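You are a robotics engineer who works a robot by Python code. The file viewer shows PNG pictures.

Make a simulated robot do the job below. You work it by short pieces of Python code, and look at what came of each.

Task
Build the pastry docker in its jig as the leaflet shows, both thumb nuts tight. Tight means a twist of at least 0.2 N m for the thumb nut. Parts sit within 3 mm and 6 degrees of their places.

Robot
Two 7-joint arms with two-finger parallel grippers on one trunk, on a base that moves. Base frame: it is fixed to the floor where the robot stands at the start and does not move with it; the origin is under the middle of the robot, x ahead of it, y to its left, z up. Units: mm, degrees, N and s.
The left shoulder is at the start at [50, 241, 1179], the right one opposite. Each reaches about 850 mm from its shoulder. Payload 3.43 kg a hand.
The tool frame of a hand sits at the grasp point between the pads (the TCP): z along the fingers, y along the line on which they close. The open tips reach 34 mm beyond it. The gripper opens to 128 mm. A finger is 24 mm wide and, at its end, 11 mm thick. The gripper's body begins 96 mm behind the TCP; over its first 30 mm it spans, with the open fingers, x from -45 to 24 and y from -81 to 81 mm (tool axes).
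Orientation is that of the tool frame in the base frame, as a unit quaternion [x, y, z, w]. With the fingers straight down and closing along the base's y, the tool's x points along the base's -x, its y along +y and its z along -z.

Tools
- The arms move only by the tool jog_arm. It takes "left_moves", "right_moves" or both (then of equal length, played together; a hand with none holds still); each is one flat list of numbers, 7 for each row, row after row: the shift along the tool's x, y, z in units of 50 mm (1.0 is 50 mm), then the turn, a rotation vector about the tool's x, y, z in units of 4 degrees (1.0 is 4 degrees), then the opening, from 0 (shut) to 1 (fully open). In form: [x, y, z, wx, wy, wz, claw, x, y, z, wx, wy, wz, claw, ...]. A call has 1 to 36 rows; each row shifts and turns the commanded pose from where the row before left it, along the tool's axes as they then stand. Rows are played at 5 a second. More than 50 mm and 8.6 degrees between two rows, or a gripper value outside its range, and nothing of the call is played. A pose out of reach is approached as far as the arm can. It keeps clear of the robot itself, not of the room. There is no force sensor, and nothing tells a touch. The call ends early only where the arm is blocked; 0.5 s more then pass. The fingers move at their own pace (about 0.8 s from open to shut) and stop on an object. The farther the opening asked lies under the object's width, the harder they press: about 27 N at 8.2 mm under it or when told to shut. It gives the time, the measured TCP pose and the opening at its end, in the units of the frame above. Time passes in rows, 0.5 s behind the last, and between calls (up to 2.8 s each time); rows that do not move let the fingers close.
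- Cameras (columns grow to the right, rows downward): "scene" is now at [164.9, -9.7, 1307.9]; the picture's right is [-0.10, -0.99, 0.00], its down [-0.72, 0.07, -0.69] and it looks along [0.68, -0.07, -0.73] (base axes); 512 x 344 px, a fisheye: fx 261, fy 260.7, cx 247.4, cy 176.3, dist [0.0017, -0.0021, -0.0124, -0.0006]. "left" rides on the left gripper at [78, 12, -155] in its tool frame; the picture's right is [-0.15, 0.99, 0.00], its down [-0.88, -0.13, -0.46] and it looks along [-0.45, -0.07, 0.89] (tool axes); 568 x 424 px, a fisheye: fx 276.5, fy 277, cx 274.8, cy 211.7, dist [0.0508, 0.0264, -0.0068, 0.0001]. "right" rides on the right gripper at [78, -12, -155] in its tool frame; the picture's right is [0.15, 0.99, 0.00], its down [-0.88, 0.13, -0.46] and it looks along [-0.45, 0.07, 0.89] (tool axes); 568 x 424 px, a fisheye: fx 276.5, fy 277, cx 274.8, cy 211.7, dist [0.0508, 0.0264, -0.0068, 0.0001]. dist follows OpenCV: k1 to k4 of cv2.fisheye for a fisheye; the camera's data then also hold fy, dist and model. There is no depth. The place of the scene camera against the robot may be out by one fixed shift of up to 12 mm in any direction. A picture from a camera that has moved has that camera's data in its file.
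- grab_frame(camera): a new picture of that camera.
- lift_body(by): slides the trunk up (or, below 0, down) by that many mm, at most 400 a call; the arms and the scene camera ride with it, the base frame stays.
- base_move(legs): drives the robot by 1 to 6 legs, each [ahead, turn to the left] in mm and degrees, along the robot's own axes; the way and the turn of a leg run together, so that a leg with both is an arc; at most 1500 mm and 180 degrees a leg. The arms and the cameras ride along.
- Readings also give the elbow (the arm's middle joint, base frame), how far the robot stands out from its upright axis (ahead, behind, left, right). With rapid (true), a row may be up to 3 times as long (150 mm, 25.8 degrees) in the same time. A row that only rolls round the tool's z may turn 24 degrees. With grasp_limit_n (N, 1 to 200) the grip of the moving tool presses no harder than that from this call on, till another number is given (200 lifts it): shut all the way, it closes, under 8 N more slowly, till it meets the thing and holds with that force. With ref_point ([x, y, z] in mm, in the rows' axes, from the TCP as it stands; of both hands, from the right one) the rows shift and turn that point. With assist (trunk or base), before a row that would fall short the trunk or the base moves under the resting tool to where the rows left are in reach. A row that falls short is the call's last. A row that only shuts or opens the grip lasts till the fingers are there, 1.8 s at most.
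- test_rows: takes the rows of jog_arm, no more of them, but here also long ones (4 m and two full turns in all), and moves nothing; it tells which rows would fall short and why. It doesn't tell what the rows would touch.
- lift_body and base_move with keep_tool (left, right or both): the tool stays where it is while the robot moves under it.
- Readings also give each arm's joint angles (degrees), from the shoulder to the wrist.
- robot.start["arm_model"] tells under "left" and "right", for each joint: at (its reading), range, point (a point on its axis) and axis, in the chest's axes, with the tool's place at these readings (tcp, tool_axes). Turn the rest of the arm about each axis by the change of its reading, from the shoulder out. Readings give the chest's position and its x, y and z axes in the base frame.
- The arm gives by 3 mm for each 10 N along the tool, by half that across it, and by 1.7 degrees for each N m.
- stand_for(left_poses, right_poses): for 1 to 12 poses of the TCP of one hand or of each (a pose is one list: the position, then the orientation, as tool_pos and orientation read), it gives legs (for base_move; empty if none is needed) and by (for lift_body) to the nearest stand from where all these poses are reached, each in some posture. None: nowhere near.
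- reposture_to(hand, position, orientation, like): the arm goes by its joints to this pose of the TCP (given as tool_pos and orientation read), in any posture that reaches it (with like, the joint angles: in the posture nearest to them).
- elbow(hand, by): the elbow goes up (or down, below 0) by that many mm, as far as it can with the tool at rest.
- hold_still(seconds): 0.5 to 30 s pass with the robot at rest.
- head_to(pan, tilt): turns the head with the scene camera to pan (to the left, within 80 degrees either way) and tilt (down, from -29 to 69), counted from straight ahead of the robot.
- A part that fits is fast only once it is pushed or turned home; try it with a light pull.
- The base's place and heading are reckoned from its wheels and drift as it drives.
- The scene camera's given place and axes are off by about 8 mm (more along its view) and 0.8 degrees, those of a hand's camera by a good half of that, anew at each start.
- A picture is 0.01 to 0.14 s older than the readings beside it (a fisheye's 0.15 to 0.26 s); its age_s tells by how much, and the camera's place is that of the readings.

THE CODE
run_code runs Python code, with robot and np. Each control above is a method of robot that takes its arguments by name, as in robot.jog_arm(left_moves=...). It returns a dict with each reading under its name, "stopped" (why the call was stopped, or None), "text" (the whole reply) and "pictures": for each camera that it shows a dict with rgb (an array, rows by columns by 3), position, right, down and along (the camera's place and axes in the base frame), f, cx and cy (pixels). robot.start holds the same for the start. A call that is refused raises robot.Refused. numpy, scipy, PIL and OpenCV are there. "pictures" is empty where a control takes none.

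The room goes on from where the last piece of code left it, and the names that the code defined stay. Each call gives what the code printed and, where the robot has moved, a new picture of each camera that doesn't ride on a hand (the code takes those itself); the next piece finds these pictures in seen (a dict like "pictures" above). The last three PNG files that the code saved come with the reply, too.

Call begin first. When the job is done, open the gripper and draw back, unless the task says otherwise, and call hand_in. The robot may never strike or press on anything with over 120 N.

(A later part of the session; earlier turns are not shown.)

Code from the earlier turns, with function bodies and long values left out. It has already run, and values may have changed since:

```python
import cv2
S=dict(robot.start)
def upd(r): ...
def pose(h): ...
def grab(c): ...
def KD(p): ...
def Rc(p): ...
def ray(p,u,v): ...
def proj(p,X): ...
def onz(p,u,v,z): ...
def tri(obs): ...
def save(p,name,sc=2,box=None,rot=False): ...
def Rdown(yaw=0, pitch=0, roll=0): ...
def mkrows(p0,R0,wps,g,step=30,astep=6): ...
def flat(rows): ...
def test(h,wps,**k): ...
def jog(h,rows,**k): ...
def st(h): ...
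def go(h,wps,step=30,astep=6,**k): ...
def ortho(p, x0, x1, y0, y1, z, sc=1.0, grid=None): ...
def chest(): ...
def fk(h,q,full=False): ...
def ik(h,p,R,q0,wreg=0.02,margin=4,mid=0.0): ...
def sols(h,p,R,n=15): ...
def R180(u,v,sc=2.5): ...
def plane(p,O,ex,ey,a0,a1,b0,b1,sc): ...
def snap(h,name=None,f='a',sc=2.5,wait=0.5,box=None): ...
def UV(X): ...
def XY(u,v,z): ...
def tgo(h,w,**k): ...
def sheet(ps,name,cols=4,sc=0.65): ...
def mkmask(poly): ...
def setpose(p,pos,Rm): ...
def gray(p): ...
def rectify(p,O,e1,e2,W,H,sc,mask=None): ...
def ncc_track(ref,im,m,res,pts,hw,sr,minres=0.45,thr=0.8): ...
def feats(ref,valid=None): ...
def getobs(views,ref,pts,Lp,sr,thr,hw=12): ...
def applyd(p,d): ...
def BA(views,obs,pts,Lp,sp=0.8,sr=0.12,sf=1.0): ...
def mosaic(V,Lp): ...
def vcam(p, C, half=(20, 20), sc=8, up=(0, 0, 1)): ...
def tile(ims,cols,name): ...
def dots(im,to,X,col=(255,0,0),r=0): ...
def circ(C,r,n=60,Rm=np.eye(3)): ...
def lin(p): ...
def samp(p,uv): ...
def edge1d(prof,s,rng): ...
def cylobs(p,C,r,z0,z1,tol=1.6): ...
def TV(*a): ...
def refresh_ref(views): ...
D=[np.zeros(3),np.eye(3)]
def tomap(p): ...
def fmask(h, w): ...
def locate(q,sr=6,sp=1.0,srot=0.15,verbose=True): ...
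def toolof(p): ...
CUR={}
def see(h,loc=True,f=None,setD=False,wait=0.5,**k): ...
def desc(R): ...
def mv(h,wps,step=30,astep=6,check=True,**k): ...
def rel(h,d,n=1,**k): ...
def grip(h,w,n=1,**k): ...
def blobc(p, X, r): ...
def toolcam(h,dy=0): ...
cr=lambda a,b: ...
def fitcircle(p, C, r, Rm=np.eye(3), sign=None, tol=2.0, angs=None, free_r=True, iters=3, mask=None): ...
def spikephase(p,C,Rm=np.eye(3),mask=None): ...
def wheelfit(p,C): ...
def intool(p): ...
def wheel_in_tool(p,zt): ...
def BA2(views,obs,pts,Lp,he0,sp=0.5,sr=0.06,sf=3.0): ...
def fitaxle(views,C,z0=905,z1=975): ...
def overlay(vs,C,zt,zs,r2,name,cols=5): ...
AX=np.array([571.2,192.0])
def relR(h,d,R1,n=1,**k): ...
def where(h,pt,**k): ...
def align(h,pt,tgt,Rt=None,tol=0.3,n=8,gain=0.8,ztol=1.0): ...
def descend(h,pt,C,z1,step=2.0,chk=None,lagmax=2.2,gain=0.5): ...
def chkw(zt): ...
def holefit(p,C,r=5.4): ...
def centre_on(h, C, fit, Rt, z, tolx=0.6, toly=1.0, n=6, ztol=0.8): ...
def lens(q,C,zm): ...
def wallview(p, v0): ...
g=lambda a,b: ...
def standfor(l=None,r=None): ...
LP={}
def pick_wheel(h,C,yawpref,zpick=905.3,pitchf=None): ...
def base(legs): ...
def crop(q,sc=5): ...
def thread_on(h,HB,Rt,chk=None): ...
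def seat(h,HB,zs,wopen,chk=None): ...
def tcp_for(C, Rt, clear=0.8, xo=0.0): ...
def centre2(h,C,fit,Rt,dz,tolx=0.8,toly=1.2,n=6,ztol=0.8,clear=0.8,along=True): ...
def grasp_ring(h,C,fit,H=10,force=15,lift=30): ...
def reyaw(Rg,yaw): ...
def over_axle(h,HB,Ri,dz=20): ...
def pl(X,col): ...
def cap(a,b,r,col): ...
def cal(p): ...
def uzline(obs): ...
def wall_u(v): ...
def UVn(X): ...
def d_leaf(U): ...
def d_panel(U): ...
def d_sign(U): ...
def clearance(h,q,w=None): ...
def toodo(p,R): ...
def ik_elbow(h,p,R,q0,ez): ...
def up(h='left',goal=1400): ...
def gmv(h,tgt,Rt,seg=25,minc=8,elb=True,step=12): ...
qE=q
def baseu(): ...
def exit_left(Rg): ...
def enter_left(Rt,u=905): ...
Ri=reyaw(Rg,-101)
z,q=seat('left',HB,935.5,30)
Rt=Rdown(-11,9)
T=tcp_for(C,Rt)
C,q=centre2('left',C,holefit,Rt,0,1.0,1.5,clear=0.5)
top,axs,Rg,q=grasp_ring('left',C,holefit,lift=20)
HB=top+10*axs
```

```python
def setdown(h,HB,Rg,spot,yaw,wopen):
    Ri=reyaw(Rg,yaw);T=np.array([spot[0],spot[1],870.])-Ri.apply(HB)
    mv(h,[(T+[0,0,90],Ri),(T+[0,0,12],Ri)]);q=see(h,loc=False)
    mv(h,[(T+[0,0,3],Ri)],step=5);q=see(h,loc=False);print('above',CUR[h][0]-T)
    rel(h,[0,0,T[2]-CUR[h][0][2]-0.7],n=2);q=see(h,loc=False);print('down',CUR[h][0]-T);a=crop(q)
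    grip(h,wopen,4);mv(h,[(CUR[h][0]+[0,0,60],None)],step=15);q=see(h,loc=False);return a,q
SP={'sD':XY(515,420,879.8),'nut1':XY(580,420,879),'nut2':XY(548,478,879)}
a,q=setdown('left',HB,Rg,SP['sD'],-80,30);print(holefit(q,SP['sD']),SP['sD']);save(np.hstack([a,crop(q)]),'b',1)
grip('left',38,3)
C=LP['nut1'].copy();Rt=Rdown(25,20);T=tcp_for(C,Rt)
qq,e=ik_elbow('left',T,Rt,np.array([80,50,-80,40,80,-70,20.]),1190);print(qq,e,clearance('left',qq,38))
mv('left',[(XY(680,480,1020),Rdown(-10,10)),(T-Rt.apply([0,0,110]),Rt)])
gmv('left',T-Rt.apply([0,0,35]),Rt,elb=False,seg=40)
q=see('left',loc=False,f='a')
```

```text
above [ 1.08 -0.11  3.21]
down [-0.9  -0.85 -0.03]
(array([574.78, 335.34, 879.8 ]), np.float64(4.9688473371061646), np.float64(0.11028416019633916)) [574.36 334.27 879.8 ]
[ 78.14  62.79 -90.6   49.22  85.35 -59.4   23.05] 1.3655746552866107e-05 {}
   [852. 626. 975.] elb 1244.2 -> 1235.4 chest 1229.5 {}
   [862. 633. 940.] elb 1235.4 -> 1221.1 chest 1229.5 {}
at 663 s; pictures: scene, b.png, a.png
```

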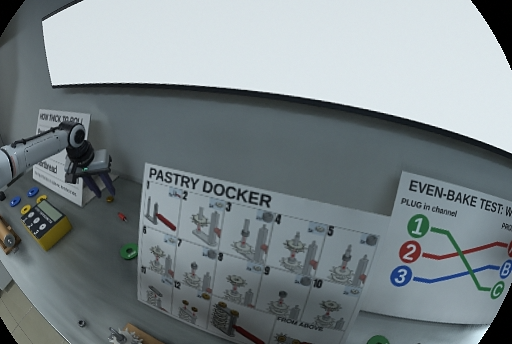

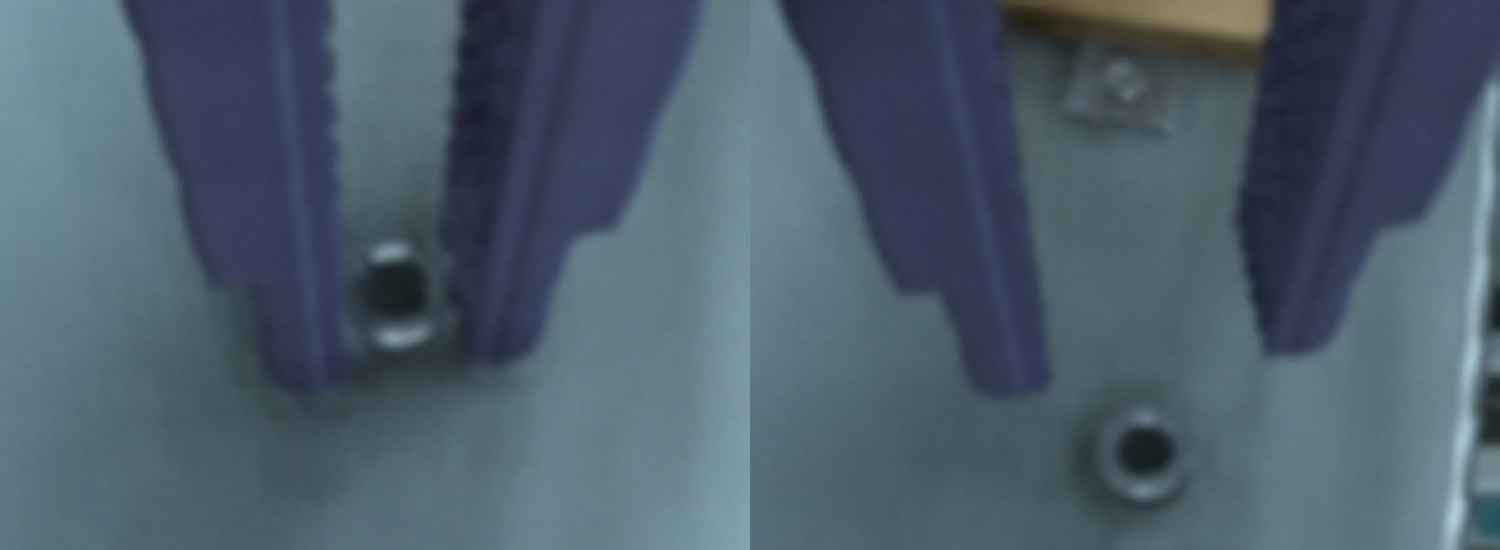

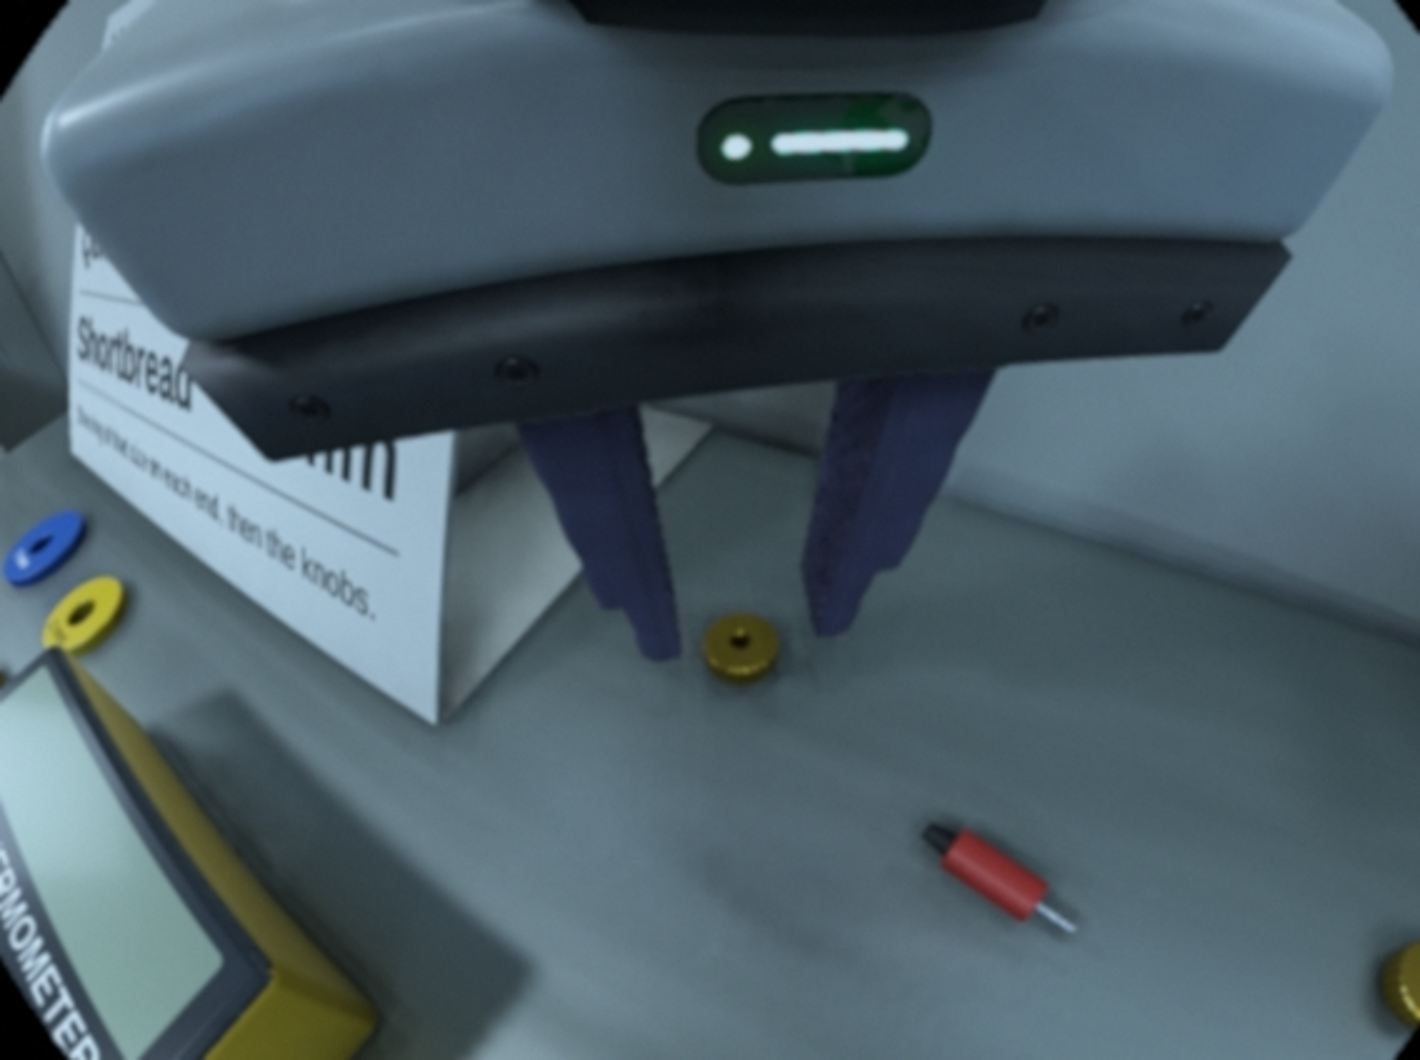

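```python
def yellowc(p,C,rad=20):
    im=ortho(p,C[0]-rad,C[0]+rad,C[1]-rad,C[1]+rad,C[2]-4,4).astype(float);y=(im[...,0]-im[...,2])/(im.sum(2)+30)
    m=(y>0.04).astype(np.uint8);n,lab,stt,cen=cv2.connectedComponentsWithStats(m);k=1+np.argmax(stt[1:,4])
    hull=cv2.convexHull(np.argwhere(lab==k)[:,::-1].astype(np.int32));M=cv2.moments(hull)
    return np.array([C[0]+rad-M['m01']/M['m00']/4,C[1]+rad-M['m10']/M['m00']/4,C[2]]),np.sqrt(M['m00']/np.pi)/4
def nutfit(p,C):
    C1,r1=yellowc(p,C);C2,r2,e=fitcircle(p,C1,2.8,sign=1,tol=1.8,free_r=False,angs=np.arange(0,360,10.));return C2,C1,r1
NH=879.5
C=np.array([*LP['nut1'][:2],NH]);print(nutfit(q,C),nutfit(qE,[*LP['nut2'][:2],NH]))
Rt=Rdown(25,14);C=nutfit(q,C)[0]
gmv('left',tcp_for(C,Rt)-Rt.apply([0,0,28]),Rt,elb=False)
C,q=centre2('left',C,nutfit,Rt,13,1.5,1.5,ztol=2)
C,q=centre2('left',C,nutfit,Rt,0,1.2,1.5,clear=0.4)
top,axs,Rg,q=grasp_ring('left',C,nutfit,lift=25)
assert 20<S['left_grip_width']<28
top[1]=0.35;HB=top+(NH-870)*axs;print(HB)
mv('left',[(CUR['left'][0]-Rt.apply([0,0,60]),None)])
a,q=setdown('left',HB,Rg,SP['nut1'],-60,38);SP['nut1']=nutfit(q,SP['nut1'])[0];print(SP['nut1']);save(np.hstack([a,crop(q)]),'b',1)
```

```text
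(array([972.2 , 498.88, 879.5 ]), array([973.35, 498.83, 879.5 ]), np.float64(14.29806016218772)) (array([891.43, 274.24, 879.5 ]), array([891.68, 273.96, 879.5 ]), np.float64(13.145814035120404))
   [870. 637. 934.] elb 1221.1 -> 1213.0 chest 1229.4 {}
  centre 0 part [971.86 499.63 879.5 ] err tool [-0.22  0.65 15.59] yaw 25.12 z [0.2156, 0.1018]
  centre 1 part [971.47 498.7  879.5 ] err tool [-0.04 -1.2  -1.07] yaw 25.07 z [0.2169, 0.1024]
  centre 0 part [971.5  498.42 879.5 ] err tool [ 0.18 -1.51 12.39] yaw 25.07 z [0.217, 0.1023]
  centre 1 part [971.81 498.84 879.5 ] err tool [-1.35 -0.82  1.35] yaw 25.07 z [0.2174, 0.1014]
  centre 2 part [972.04 497.57 879.5 ] err tool [ 0.98  1.04 -0.86] yaw 24.98 z [0.2159, 0.1008]
width 24.6 before [-0.16  1.79 27.46] after [-0.32  0.06 27.51] axis [ 0.24 -0.    0.97]
24.6
[ 2.03  0.35 36.71]
above [-0.17 -0.75  2.12]
down [2.18 0.93 1.02]
[639.71 322.91 879.  ]
at 682 s; pictures: scene, a.png, b.png
```

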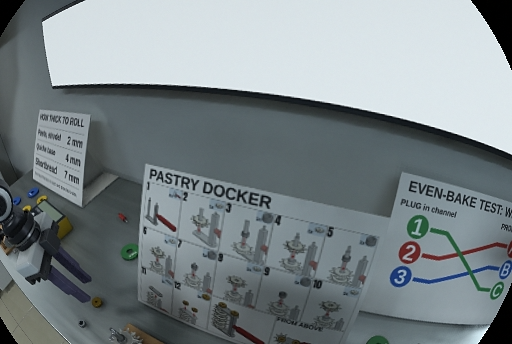

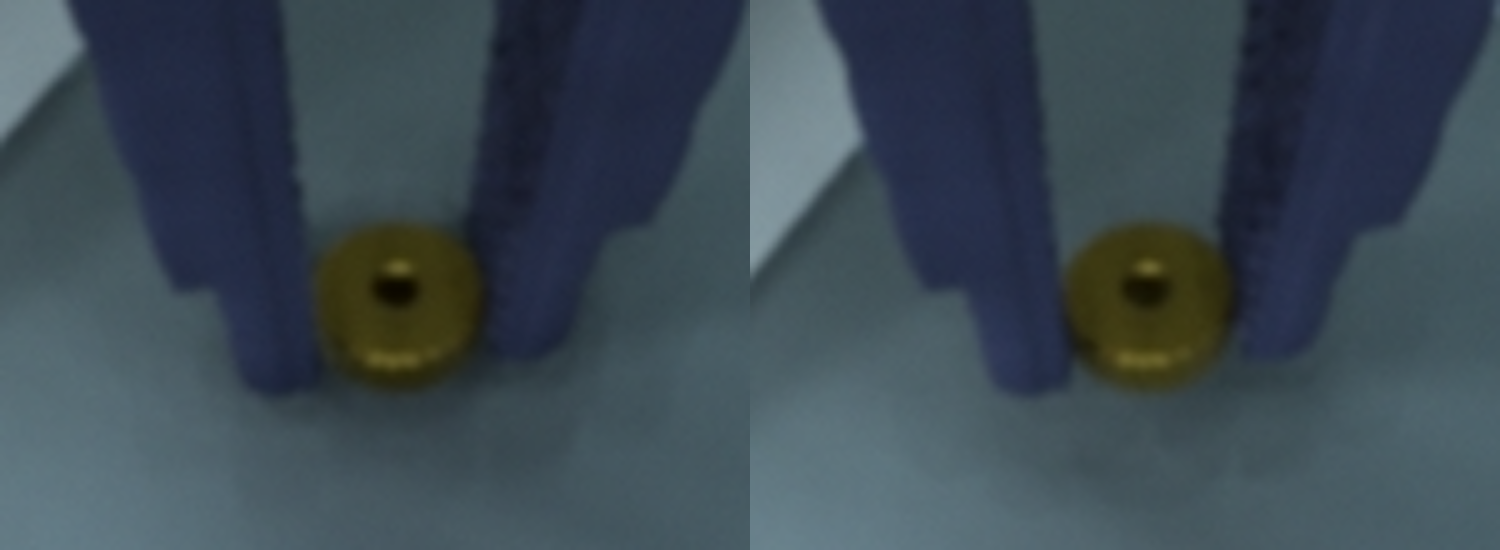

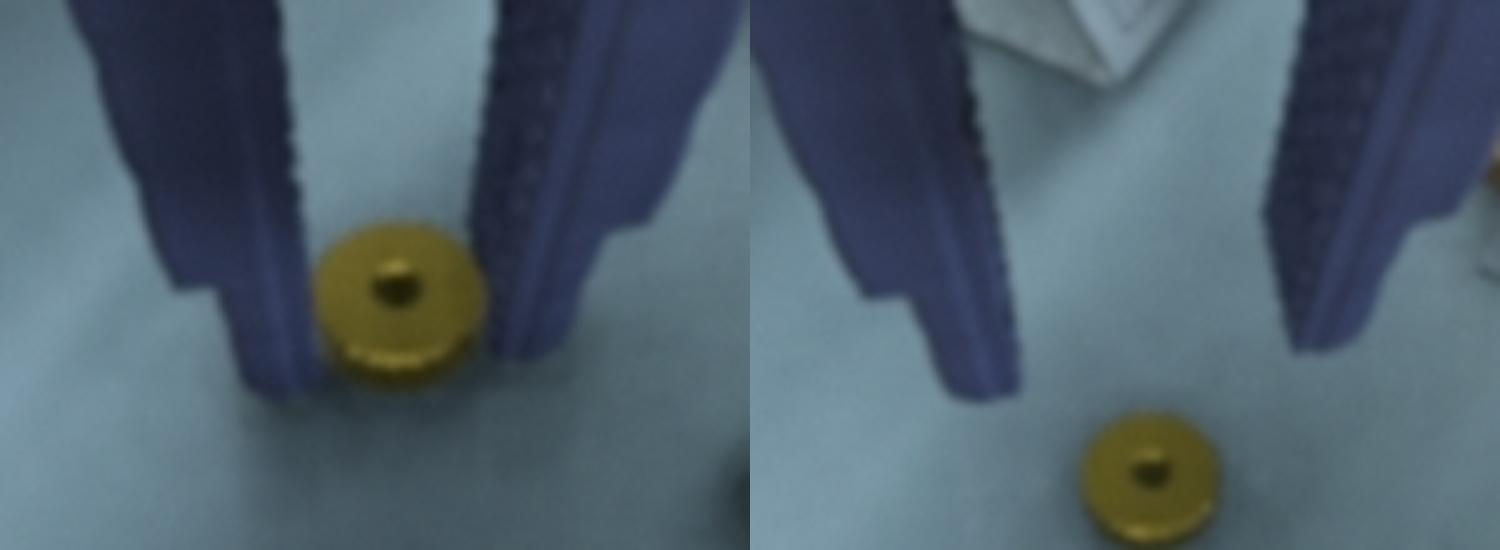

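```python
C=np.array([891.4,274.2,NH]);Rt=Rdown(-90,4)
mv('left',[(XY(700,500,1000),Rdown(-80,4)),(XY(830,480,970),Rt)])
gmv('left',tcp_for(C,Rt)+[0,0,30],Rt,elb=False,seg=40)
C,q=centre2('left',C,nutfit,Rt,14,1.5,1.5,ztol=2)
C,q=centre2('left',C,nutfit,Rt,0,1.2,1.5,clear=0.4)
top,axs,Rg,q=grasp_ring('left',C,nutfit,lift=25)
assert 20<S['left_grip_width']<28
top[1]=0.35;HB=top+(NH-870)*axs;print(HB)
gmv('left',XY(825,500,970),Rg,elb=False,seg=50)
a,q=setdown('left',HB,Rg,SP['nut2'],-99,36);SP['nut2']=nutfit(q,SP['nut2'])[0];print(SP['nut2']);save(q,'b',2,rot=True)
```

```text
[834. 446. 953.] elb 1248.7 -> 1241.5 chest 1225.7 {}
   [837. 412. 936.] elb 1241.5 -> 1240.0 chest 1221.6 {'body-leaf': 22}
  centre 0 part [890.35 267.77 879.5 ] err tool [-3.81 -2.89 17.17] yaw -89.81 z [0.0065, -0.0727]
  centre 1 part [890.95 268.75 879.5 ] err tool [-0.16  0.4  -0.84] yaw -89.83 z [0.0068, -0.0725]
  centre 0 part [890.9  268.74 879.5 ] err tool [-0.21  0.2  13.67] yaw -89.82 z [0.007, -0.0725]
  centre 1 part [888.33 268.34 879.5 ] err tool [-0.85 -1.84  0.06] yaw -89.90 z [0.0054, -0.0723]
  centre 2 part [889.32 269.19 879.5 ] err tool [ 0.36 -0.25 -0.58] yaw -89.83 z [0.0062, -0.0729]
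width 24.9 before [ 0.44  0.66 25.78] after [ 0.39  0.44 25.77] axis [ 0.07 -0.01  1.  ]
24.9
[ 1.11  0.29 35.25]
   [833. 437. 945.] elb 1239.7 -> 1243.1 chest 1224.2 {}
   [829. 468. 957.] elb 1243.1 -> 1242.5 chest 1224.2 {}
   [825. 500. 970.] elb 1242.5 -> 1245.4 chest 1224.2 {}
above [-0.19 -0.7   2.55]
down [ 1.9  -1.47  0.46]
[615.92 385.69 879.  ]
at 708 s; pictures: scene, a.png, b.png
```

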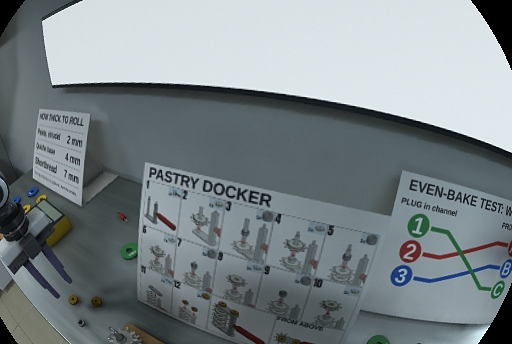

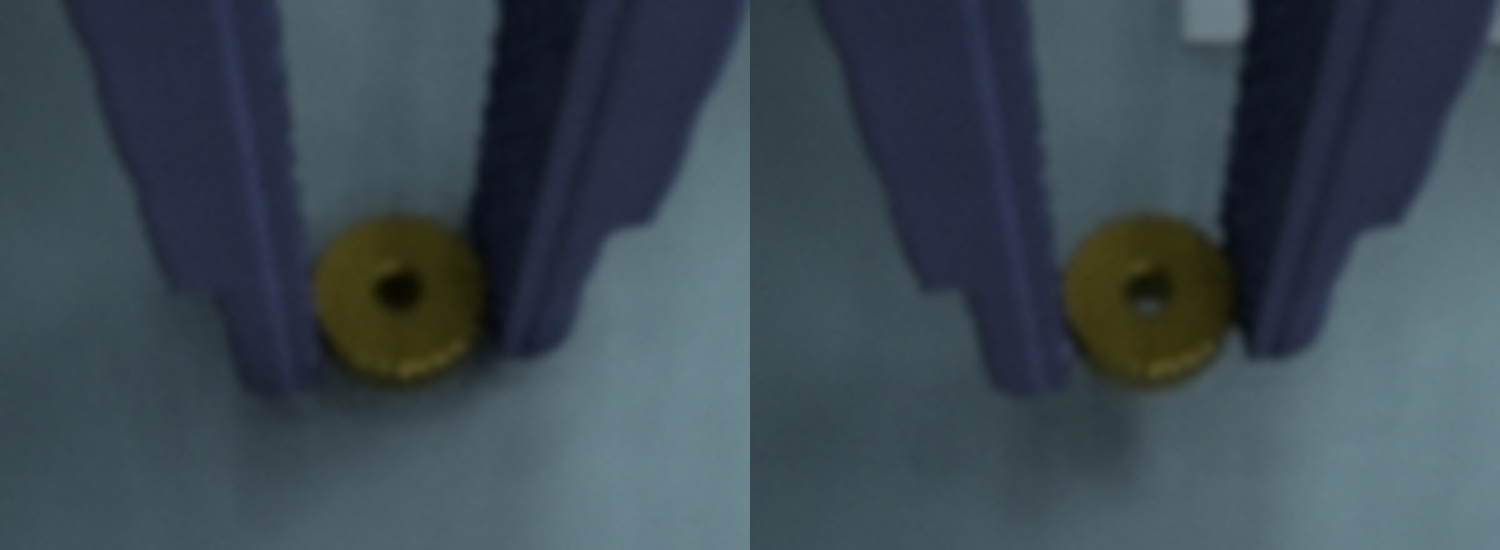

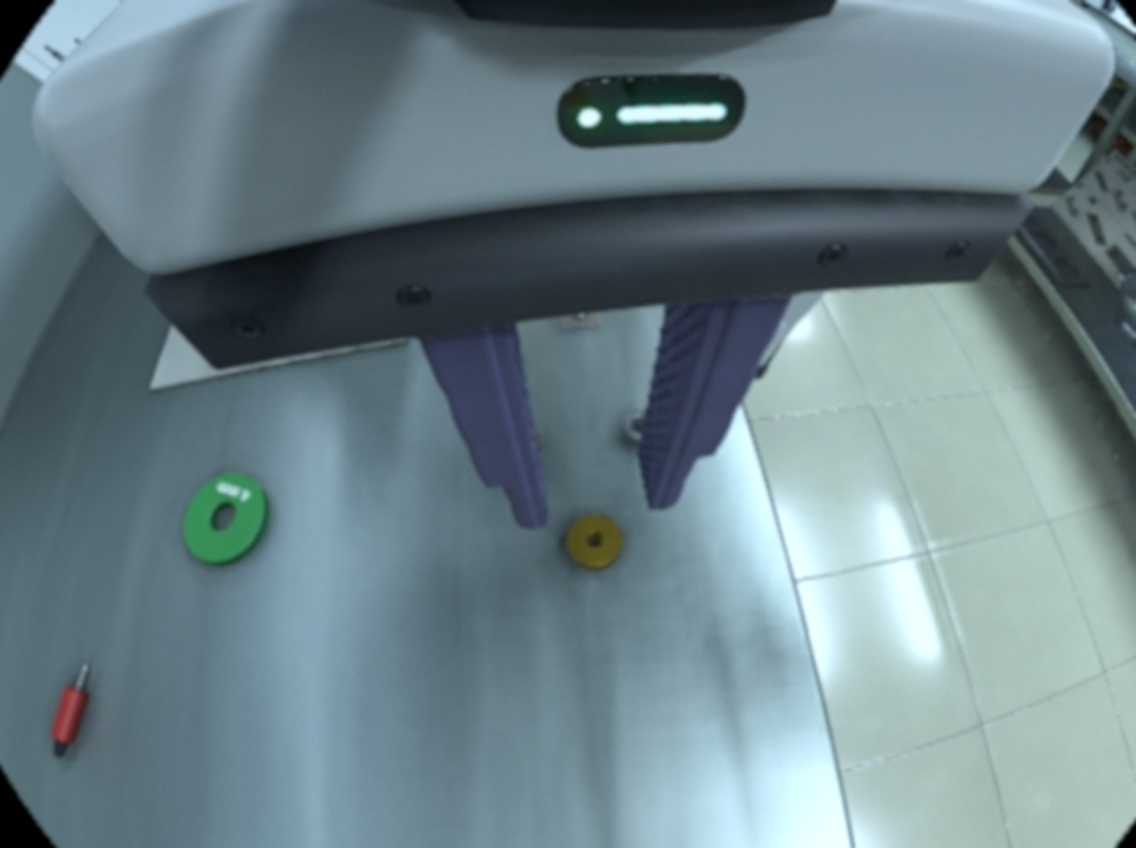

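```python
mv('left',[(XY(600,480,1080),Rdown(-50,0))])
base([[float(round(195-baseu())),0]])
see('right',loc=False)
mv('right',[(XY(450,-520,1130),Rdown(-40,10)),(XY(360,-570,1110),Rdown(-60,0))]);st('right')
base([[0,35]]);st('right');st('left')
upd(robot.head_to(pan=-35,tilt=42))
see('left',loc=False);see('right',loc=False,f='a')
```

```text
base [195.6, -28.3, -9.1] [193.8    0.95   0.  ] 1225.6
right pos [ 266.5 -619.3 1109.6] x [-0.496, 0.868, -0.002] z [0.002, -0.001, -1.0] w 128.0 q [86.4, 123.4, -64.9, 113.0, 100.9, -109.4, 42.5] elb [1.5, -512.4, 1241.9] t 715.2
base [194.2, -30.3, 23.6] [192.74  -1.25   0.  ] 1224.5
right pos [ 579.1 -480.1 1109. ] x [-0.892, 0.451, 0.0] z [0.0, 0.002, -1.0] w 128.0 q [86.3, 123.4, -64.9, 113.0, 101.0, -109.3, 42.5] elb [304.9, -537.9, 1243.1] t 717.4
left pos [ 257.1  525.5 1080.3] x [-0.954, 0.298, -0.004] z [0.004, -0.001, -1.0] w 35.8 q [113.1, 101.9, -91.2, 118.4, 96.3, -110.9, -23.3] elb [-19.1, 478.6, 1205.5] t 717.4
at 720 s; pictures: scene, a.png
```

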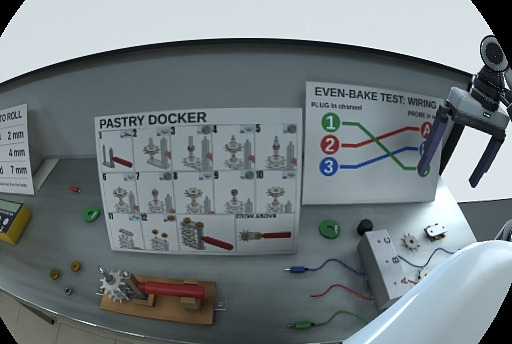

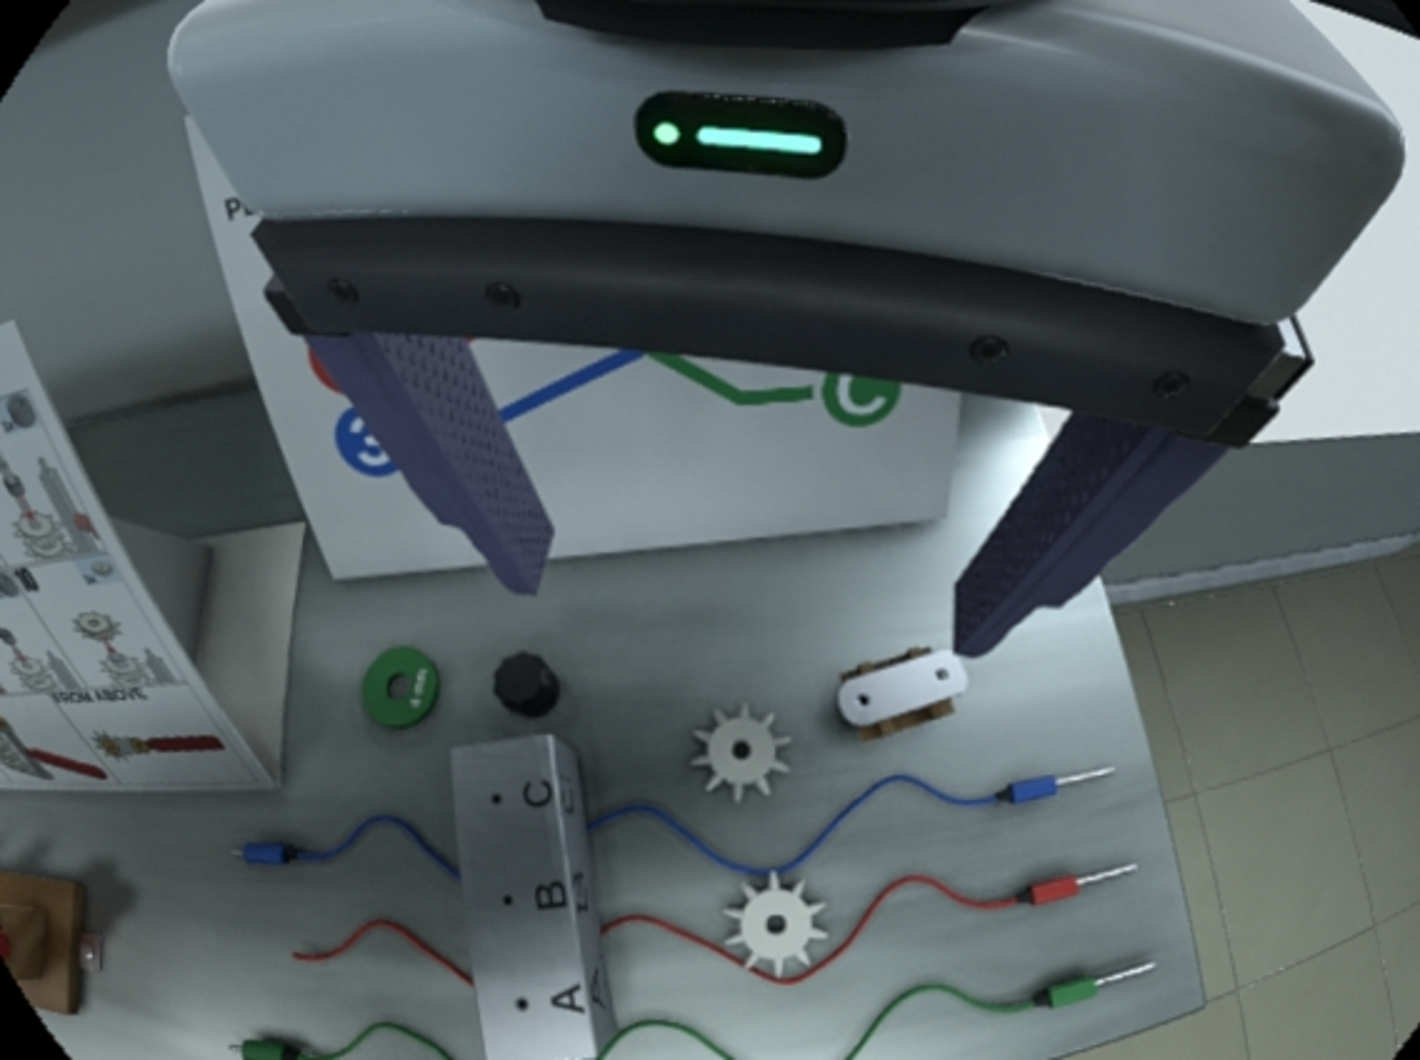

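```python
q=see('right',loc=False,wait=0)
for n,u,v,z in [('wC',741,749,879.8),('wD',776,924,879.8),('plate',902,686,895),('boxR',590,900,930)]:
    LP[n]=onz(q,*R180(u,v),z);print(n,LP[n],UV(LP[n]))
qr0=q
mv('right',[([LP['plate'][0]+10,LP['plate'][1],975],Rdown(-10))]);qr1=see('right',loc=False,f='a')
mv('right',[([LP['plate'][0]-10,LP['plate'][1],975],Rdown(80))]);qr2=see('right',loc=False);st('right')
mv('right',[([LP['plate'][0],LP['plate'][1],975],Rdown(-100))]);qr3=see('right',loc=False);st('right')
grip('right',72,4)
mv('right',[([LP['wC'][0]-15,LP['wC'][1],985],Rdown(-10))]);qr4=see('right',loc=False,f='b');st('right')
```

```text
wC [ 563.49 -476.66  879.8 ] [ 631.12 -382.65  879.8 ]
wD [ 465.67 -463.83  879.8 ] [ 532.5  -385.28  879.8 ]
plate [ 564.85 -573.36  895.  ] [ 647.59 -477.94  895.  ]
boxR [ 506.88 -382.26  930.  ] [ 560.44 -298.26  930.  ]
right pos [ 555.1 -575.2  973.5] x [-0.179, -0.984, -0.005] z [0.005, 0.004, -1.0] w 128.0 q [83.7, 132.2, -91.5, 103.8, 92.9, -82.7, -84.5] elb [258.1, -531.8, 1244.0] t 727.1
NOT MOVED right hand would fall short: row 12, 13, 14, 15, 16, 17, 18, 19, 20, 21, 22, 23 (row 12: joint 7 at its end (1 is at the shoulder); short by 0.0 mm and 5.0 degrees; another posture of the arm reaches the last pose; with assist the robot looks for a place from which the rows are in reach)
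Traceback (most recent call last):
  File "code79", line 8, in <module>
    mv('right',[([LP['plate'][0],LP['plate'][1],975],Rdown(-100))]);qr3=see('right',loc=False);st('right')
    ~~^^^^^^^^^^^^^^^^^^^^^^^^^^^^^^^^^^^^^^^^^^^^^^^^^^^^^^^^^^^^^
  File "code32", line 59, in mv
    if 'every row' not in t: print('NOT MOVED',t);raise RuntimeError('reach')
                                                  ^^^^^^^^^^^^^^^^^^^^^^^^^^^
RuntimeError: reach
at 727 s; pictures: scene, a.png
```

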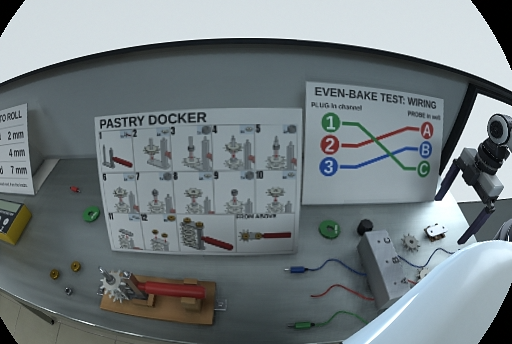

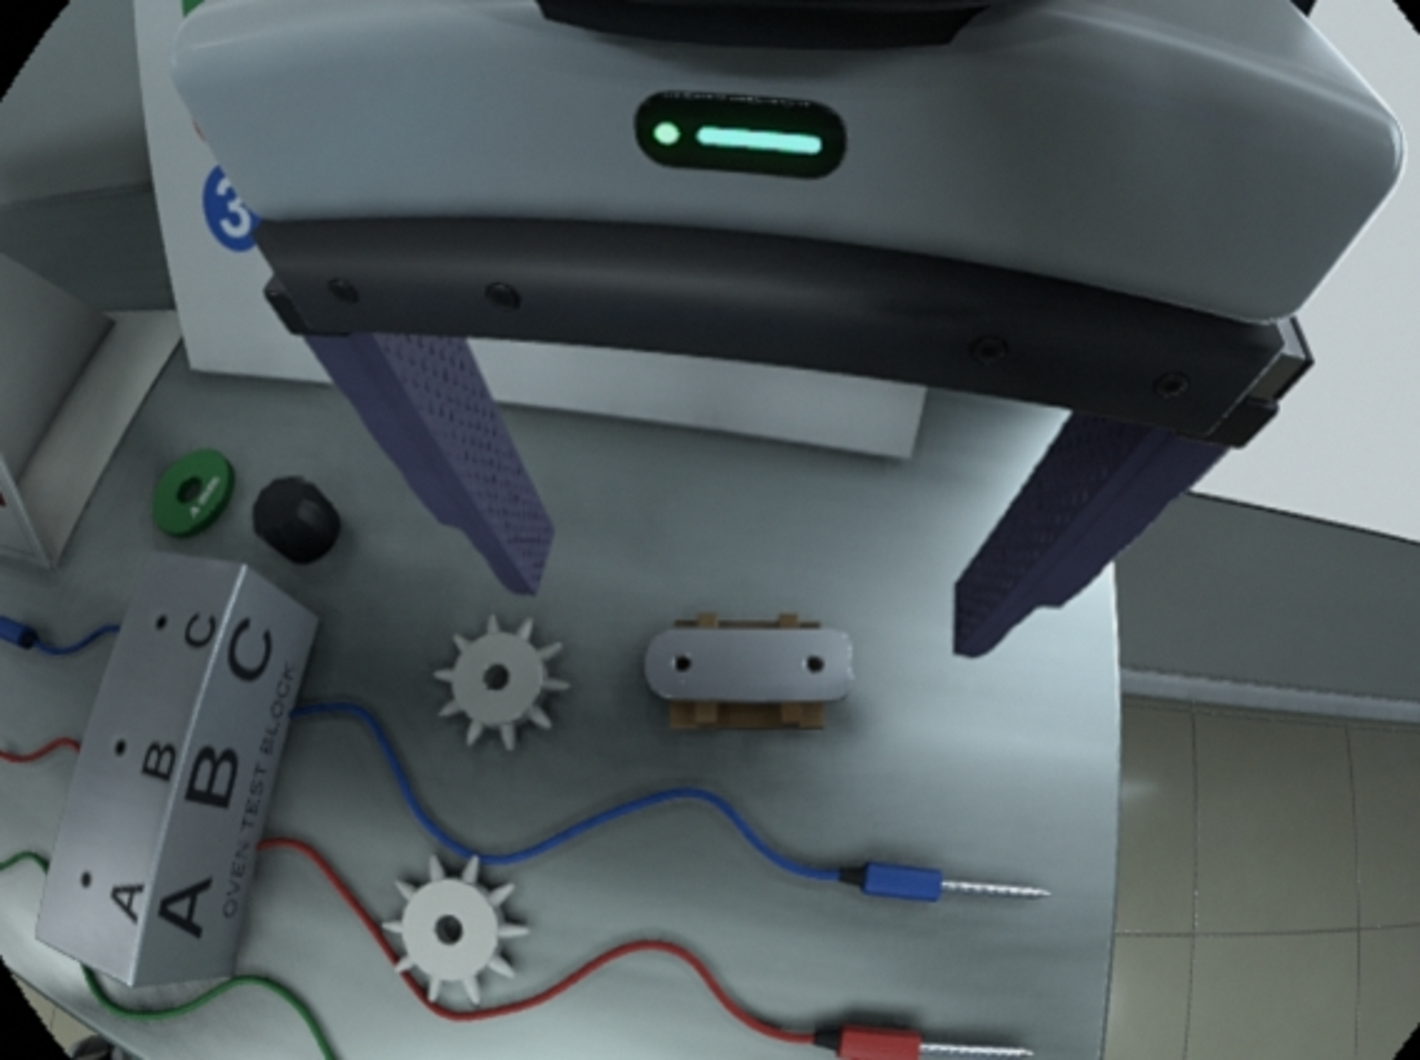

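```python
mv('right',[([LP['plate'][0],LP['plate'][1],975],Rdown(-10)),([LP['plate'][0],LP['plate'][1],975],Rdown(-100))]);qr3=see('right',loc=False);st('right')
grip('right',72,4)
mv('right',[([LP['wC'][0]-15,LP['wC'][1],995],Rdown(-10))]);qr4=see('right',loc=False);st('right')
print('block top corner',tri([(qr0,*R180(553,735)),(qr1,*R180(245,565))]), 'foot',UV(onz(qr1,*R180(319,622),870)),UV(onz(qr1,*R180(232,977),870)))
H1=tri([(qr0,*R180(863,699)),(qr1,*R180(683,662))])[0];H2=tri([(qr0,*R180(942,673)),(qr1,*R180(815,662))])[0];print(H1,H2)
vs=[qr1,qr2,qr3]
def holes3(vs,H):
    for it in range(3):
        ob=[]
        for p in vs:
            c,r,e=fitcircle(p,H,3.4,sign=1,tol=2.5 if it==0 else 1.5,angs=np.arange(0,360,10.),free_r=it>0);ob.append((p,*proj(p,c)))
        H,e=tri(ob)
    print(H,r,e);return H
H1=holes3(vs,H1);H2=holes3(vs,H2);print(np.linalg.norm(H1-H2))
M=(H1+H2)/2
tile([ortho(p,M[0]-35,M[0]+35,M[1]-48,M[1]+48,M[2],5,10) for p in vs],3,'a')
save(ortho(qr4,LP['wD'][0]-55,LP['wD'][0]+55,LP['wD'][1]-70,LP['wD'][1]+70,872,6,10),'b',1)
```

```text
right pos [ 565.4 -573.3  974.8] x [0.183, 0.983, -0.0] z [-0.003, 0.0, -1.0] w 128.0 q [78.5, 130.0, -89.7, 102.3, 95.4, -80.4, 96.2] elb [273.5, -532.9, 1258.7] t 734.3
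right pos [ 547.9 -478.6  995.2] x [-0.983, 0.185, -0.002] z [0.002, -0.0, -1.0] w 71.2 q [81.6, 133.9, -86.0, 123.2, 93.8, -84.8, 23.7] elb [250.5, -527.2, 1253.3] t 739.9
block top corner (array([ 589.6 , -386.13,  934.22]), [array([-0. ,  0.3]), array([ 0.2, -0.5])]) foot [ 643.32 -284.87  870.  ] [ 484.56 -288.6   870.  ]
[ 566.75 -550.72  890.14] [ 564.5  -599.96  892.62]
[ 567.74 -549.77  886.86] 3.072820023438567 [array([0.6, 0.1]), array([-0.1, -0.4]), array([-0.3,  0.3])]
[ 565.77 -599.94  887.02] 3.2928933020647295 [array([ 0.8, -0.1]), array([-0.4, -0.4]), array([-0.3,  0.5])]
50.21292132236098
at 740 s; pictures: scene, a.png, b.png
```

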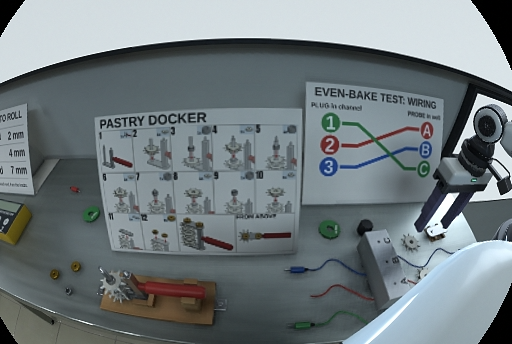

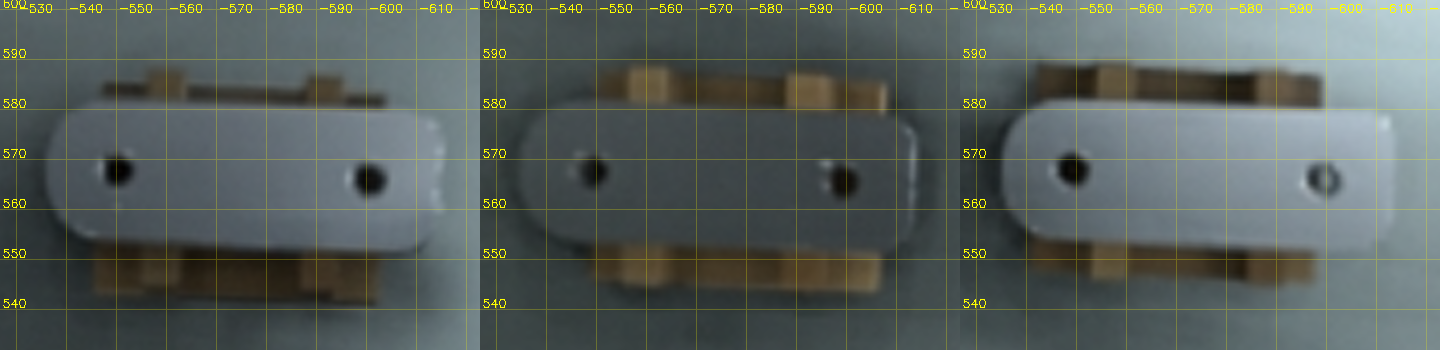

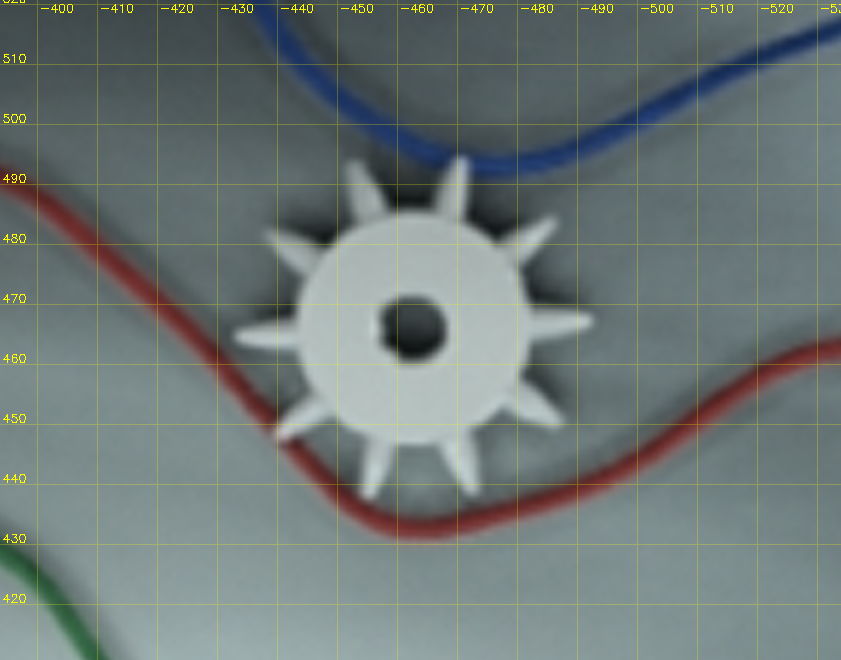

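```python
C=np.array([*LP['wC'][:2],879.8]);f=wheelfit(qr4,C);f=wheelfit(qr4,f[0]);print(f);C=f[0]
yaw=f[2]+36*np.round((70-f[2])/36);Rt=Rdown(yaw);print(yaw)
mv('right',[([*C[:2],985],Rdown(30)),([*C[:2],940],Rt)]);st('right')
C,q=centre_on('right',C,wheelfit,Rt,918,1.2,1.5,ztol=2);print(wheelfit(q,C))
C,q=centre_on('right',C,wheelfit,Rt,909,1.0,1.5,ztol=1)
z=CUR['right'][0][2]
for i in range(7):
    rel('right',[0,0,-1.3]);z-=1.3
    q=see('right',loc=False);Cn=wheelfit(q,C)[0];tp,tR=CUR['right'];print(round(z,1),tp,S['right_tool_pos'],'wheel in tool',tR.inv().apply(Cn-tp),proj(q,Cn))
    if tp[2]-z>2.5: break
save(crop(q),'a',1)
```

```text
(array([ 564.03, -476.05,  879.8 ]), np.float64(5.320068420026137), np.float64(13.125447866217721), array([ 563.97, -476.05,  879.8 ]), np.float64(19.103364840331878))
85.12544786621773
right pos [ 565.  -477.4  938.7] x [-0.083, -0.997, -0.006] z [-0.003, 0.006, -1.0] w 71.2 q [80.4, 128.4, -95.3, 119.7, 89.2, -76.0, -70.4] elb [279.6, -536.8, 1248.4] t 743.6
  centre 0 part [ 563.12 -473.74  879.8 ] err tool [-1.23  0.26] dz -21.15 yaw 85.45 z [-0.0028, 0.004]
  centre 1 part [ 563.06 -474.66  879.8 ] err tool [0.79 0.29] dz -0.70 yaw 85.39 z [-0.0044, 0.0045]
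(array([ 563.06, -474.66,  879.8 ]), np.float64(5.4216323227764605), np.float64(13.262343826594968), array([ 563.14, -474.68,  879.8 ]), np.float64(19.204012252739346))
  centre 0 part [ 563.19 -474.59  879.8 ] err tool [0.71 0.16] dz -9.80 yaw 85.38 z [-0.0045, 0.0046]
  centre 1 part [ 564.33 -473.4   879.8 ] err tool [-0.3   0.43] dz 1.43 yaw 85.48 z [-0.0015, 0.0056]
  centre 2 part [ 563.31 -474.65  879.8 ] err tool [-0.15 -0.17] dz -0.50 yaw 85.40 z [-0.0023, 0.0046]
908.2 [ 564.6  -474.11  908.93] [566.3, -476.1, 908.0] wheel in tool [-0.2  -0.15 29.13] [268.9  188.65]
906.9 [ 564.67 -473.05  907.1 ] [566.8, -478.0, 906.5] wheel in tool [-0.42  0.8  27.31] [270.06 190.04]
905.6 [ 564.63 -475.48  906.4 ] [565.4, -476.6, 904.8] wheel in tool [-0.68  0.59 26.61] [269.72 190.7 ]
904.3 [ 563.76 -473.53  904.02] [566.7, -475.5, 904.2] wheel in tool [-0.04  0.74 24.22] [269.99 191.19]
903.0 [ 563.83 -474.85  903.9 ] [566.7, -475.5, 904.1] wheel in tool [-0.12  0.73 24.1 ] [269.95 191.35]
901.7 [ 564.11 -472.94  905.28] [566.8, -475.3, 904.0] wheel in tool [-0.55  0.84 25.48] [270.06 191.15]
at 754 s; pictures: scene, a.png
```

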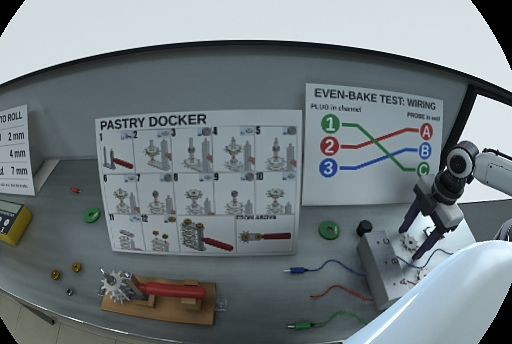

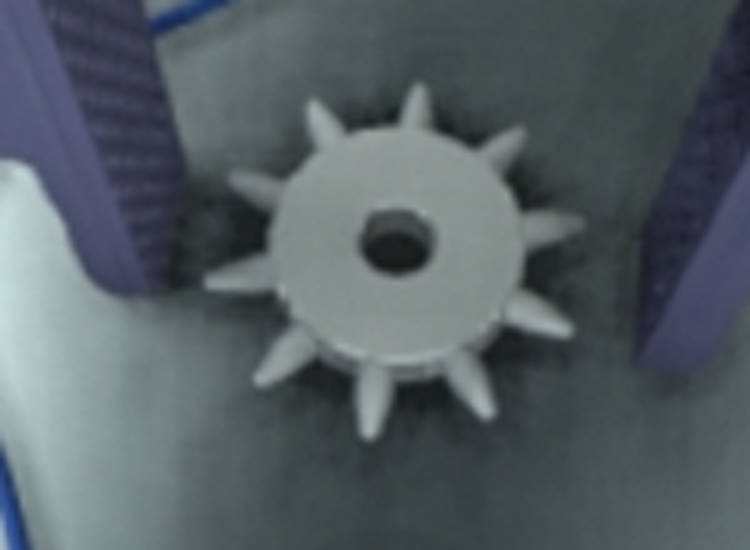

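```python
rel('right',[0,0,3.0]);q=see('right',loc=False);print(CUR['right'][0])
top,axs,Rg,q=grasp_ring('right',C,wheelfit,lift=25)
assert 54<S['right_grip_width']<56.5
zt=float(np.clip(top[2],24.5,25.4));f=wheel_in_tool(q,zt);print(f);HB=(f[0]+f[3])/2+[0,0,10]
RR=Rdown(79)
mv('right',[([*C[:2],1060],None),(XY(560,-100,1065),RR),(XY(545,150,1060),RR)]);st('right')
q=see('right',setD=True,sr=20,sp=8,srot=1.0)
mv('right',[([*AX,1052],RR)]);st('right')
q=see('right',f='b');print(wheel_in_tool(q,zt))
```

```text
[ 562.97 -472.53  904.58]
width 55.2 before [ 1.07 -0.17 24.77] after [ 1.   -0.31 24.73] axis [ 0. -0.  1.]
55.2
(array([ 0.93, -0.61, 24.75]), np.float64(5.639437985721845), np.float64(-0.26031312848220267), array([ 1.11, -0.33, 24.75]), np.float64(19.0518525302272))
NOT MOVED right hand would fall short: row 9, 10 (row 9: joint 4 at its end (1 is at the shoulder); short by 32.0 mm and 1.0 degrees; another posture of the arm reaches the last pose; with assist the robot looks for a place from which the rows are in reach)
Traceback (most recent call last):
  File "code82", line 7, in <module>
    mv('right',[([*C[:2],1060],None),(XY(560,-100,1065),RR),(XY(545,150,1060),RR)]);st('right')
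    ~~^^^^^^^^^^^^^^^^^^^^^^^^^^^^^^^^^^^^^^^^^^^^^^^^^^^^^^^^^^^^^^^^^^^^^^^^^^^^^
  File "code32", line 59, in mv
    if 'every row' not in t: print('NOT MOVED',t);raise RuntimeError('reach')
                                                  ^^^^^^^^^^^^^^^^^^^^^^^^^^^
RuntimeError: reach
at 759 s; pictures: scene, a.png
```

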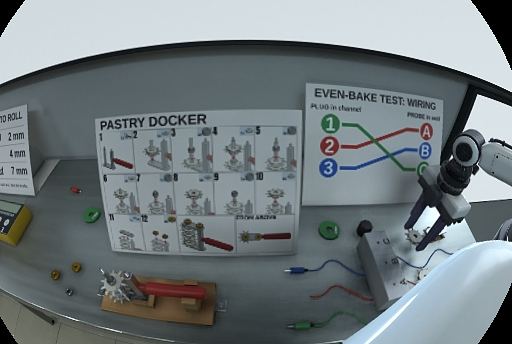

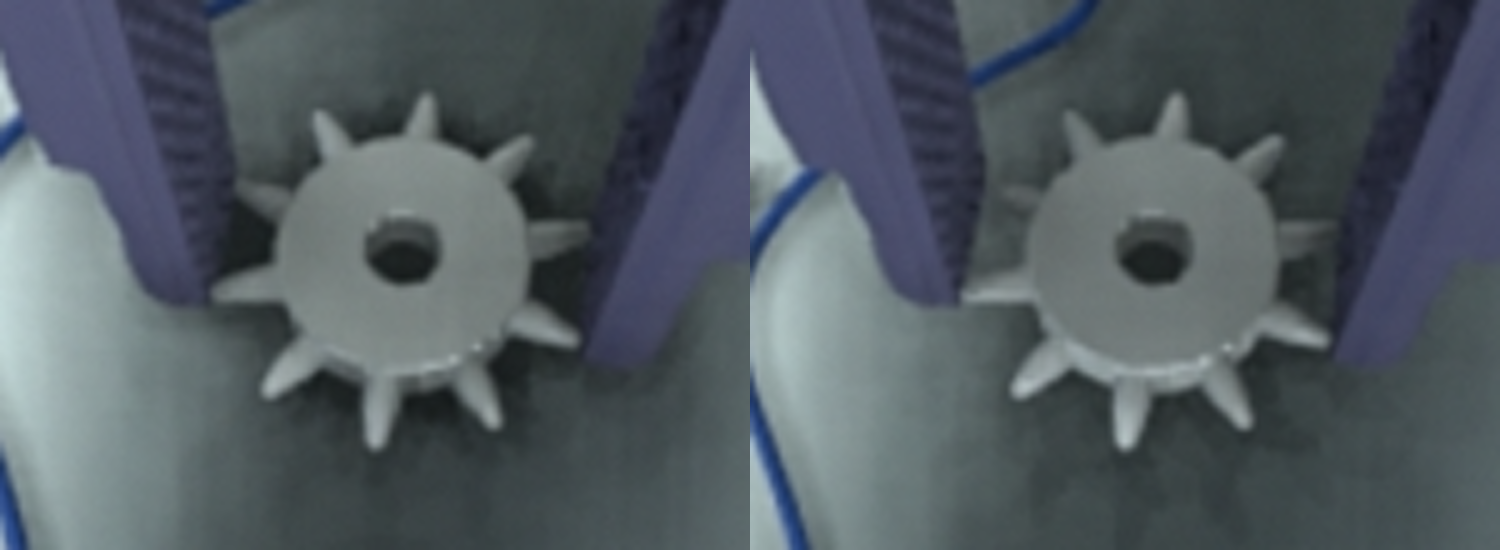

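```python
mv('right',[([*C[:2],1060],None),(XY(625,-150,1060),RR),(XY(600,50,1060),RR),(XY(550,170,1060),RR)]);st('right')
q=see('right',setD=True,sr=20,sp=8,srot=1.0)
mv('right',[([*AX,1052],RR)]);st('right')
q=see('right',f='b');print(wheel_in_tool(q,zt))
```

```text
right pos [ 575.7   79.3 1059.6] x [-0.198, -0.98, -0.002] z [0.002, 0.001, -1.0] w 55.2 q [90.7, 23.3, -78.9, 106.8, 93.9, -100.6, 29.3] elb [641.9, -207.6, 1240.1] t 764.3
locate n 48 err 0.05 tip shift [-0.67  3.09  0.35] sd [0.08 0.11 0.09] rot [-0.07  0.42 -0.57]
D [-3.47 -6.76  0.26] 1.14
right pos [ 578.7  187.5 1049.8] x [-0.208, -0.978, 0.007] z [0.003, -0.007, -1.0] w 55.2 q [91.8, 3.6, -80.9, 81.8, 90.3, -99.8, 24.1] elb [621.4, -104.9, 1234.8] t 766.0
locate n 37 err 0.04 tip shift [0.62 0.99 0.54] sd [0.11 0.14 0.12] rot [-0.09  0.14  0.03]
(array([ 0.79, -0.36, 24.75]), np.float64(5.751252108873295), np.float64(-3.608900374422376), array([ 1.25,  0.05, 24.75]), np.float64(18.616926293272304))
at 766 s; pictures: scene, b.png
```

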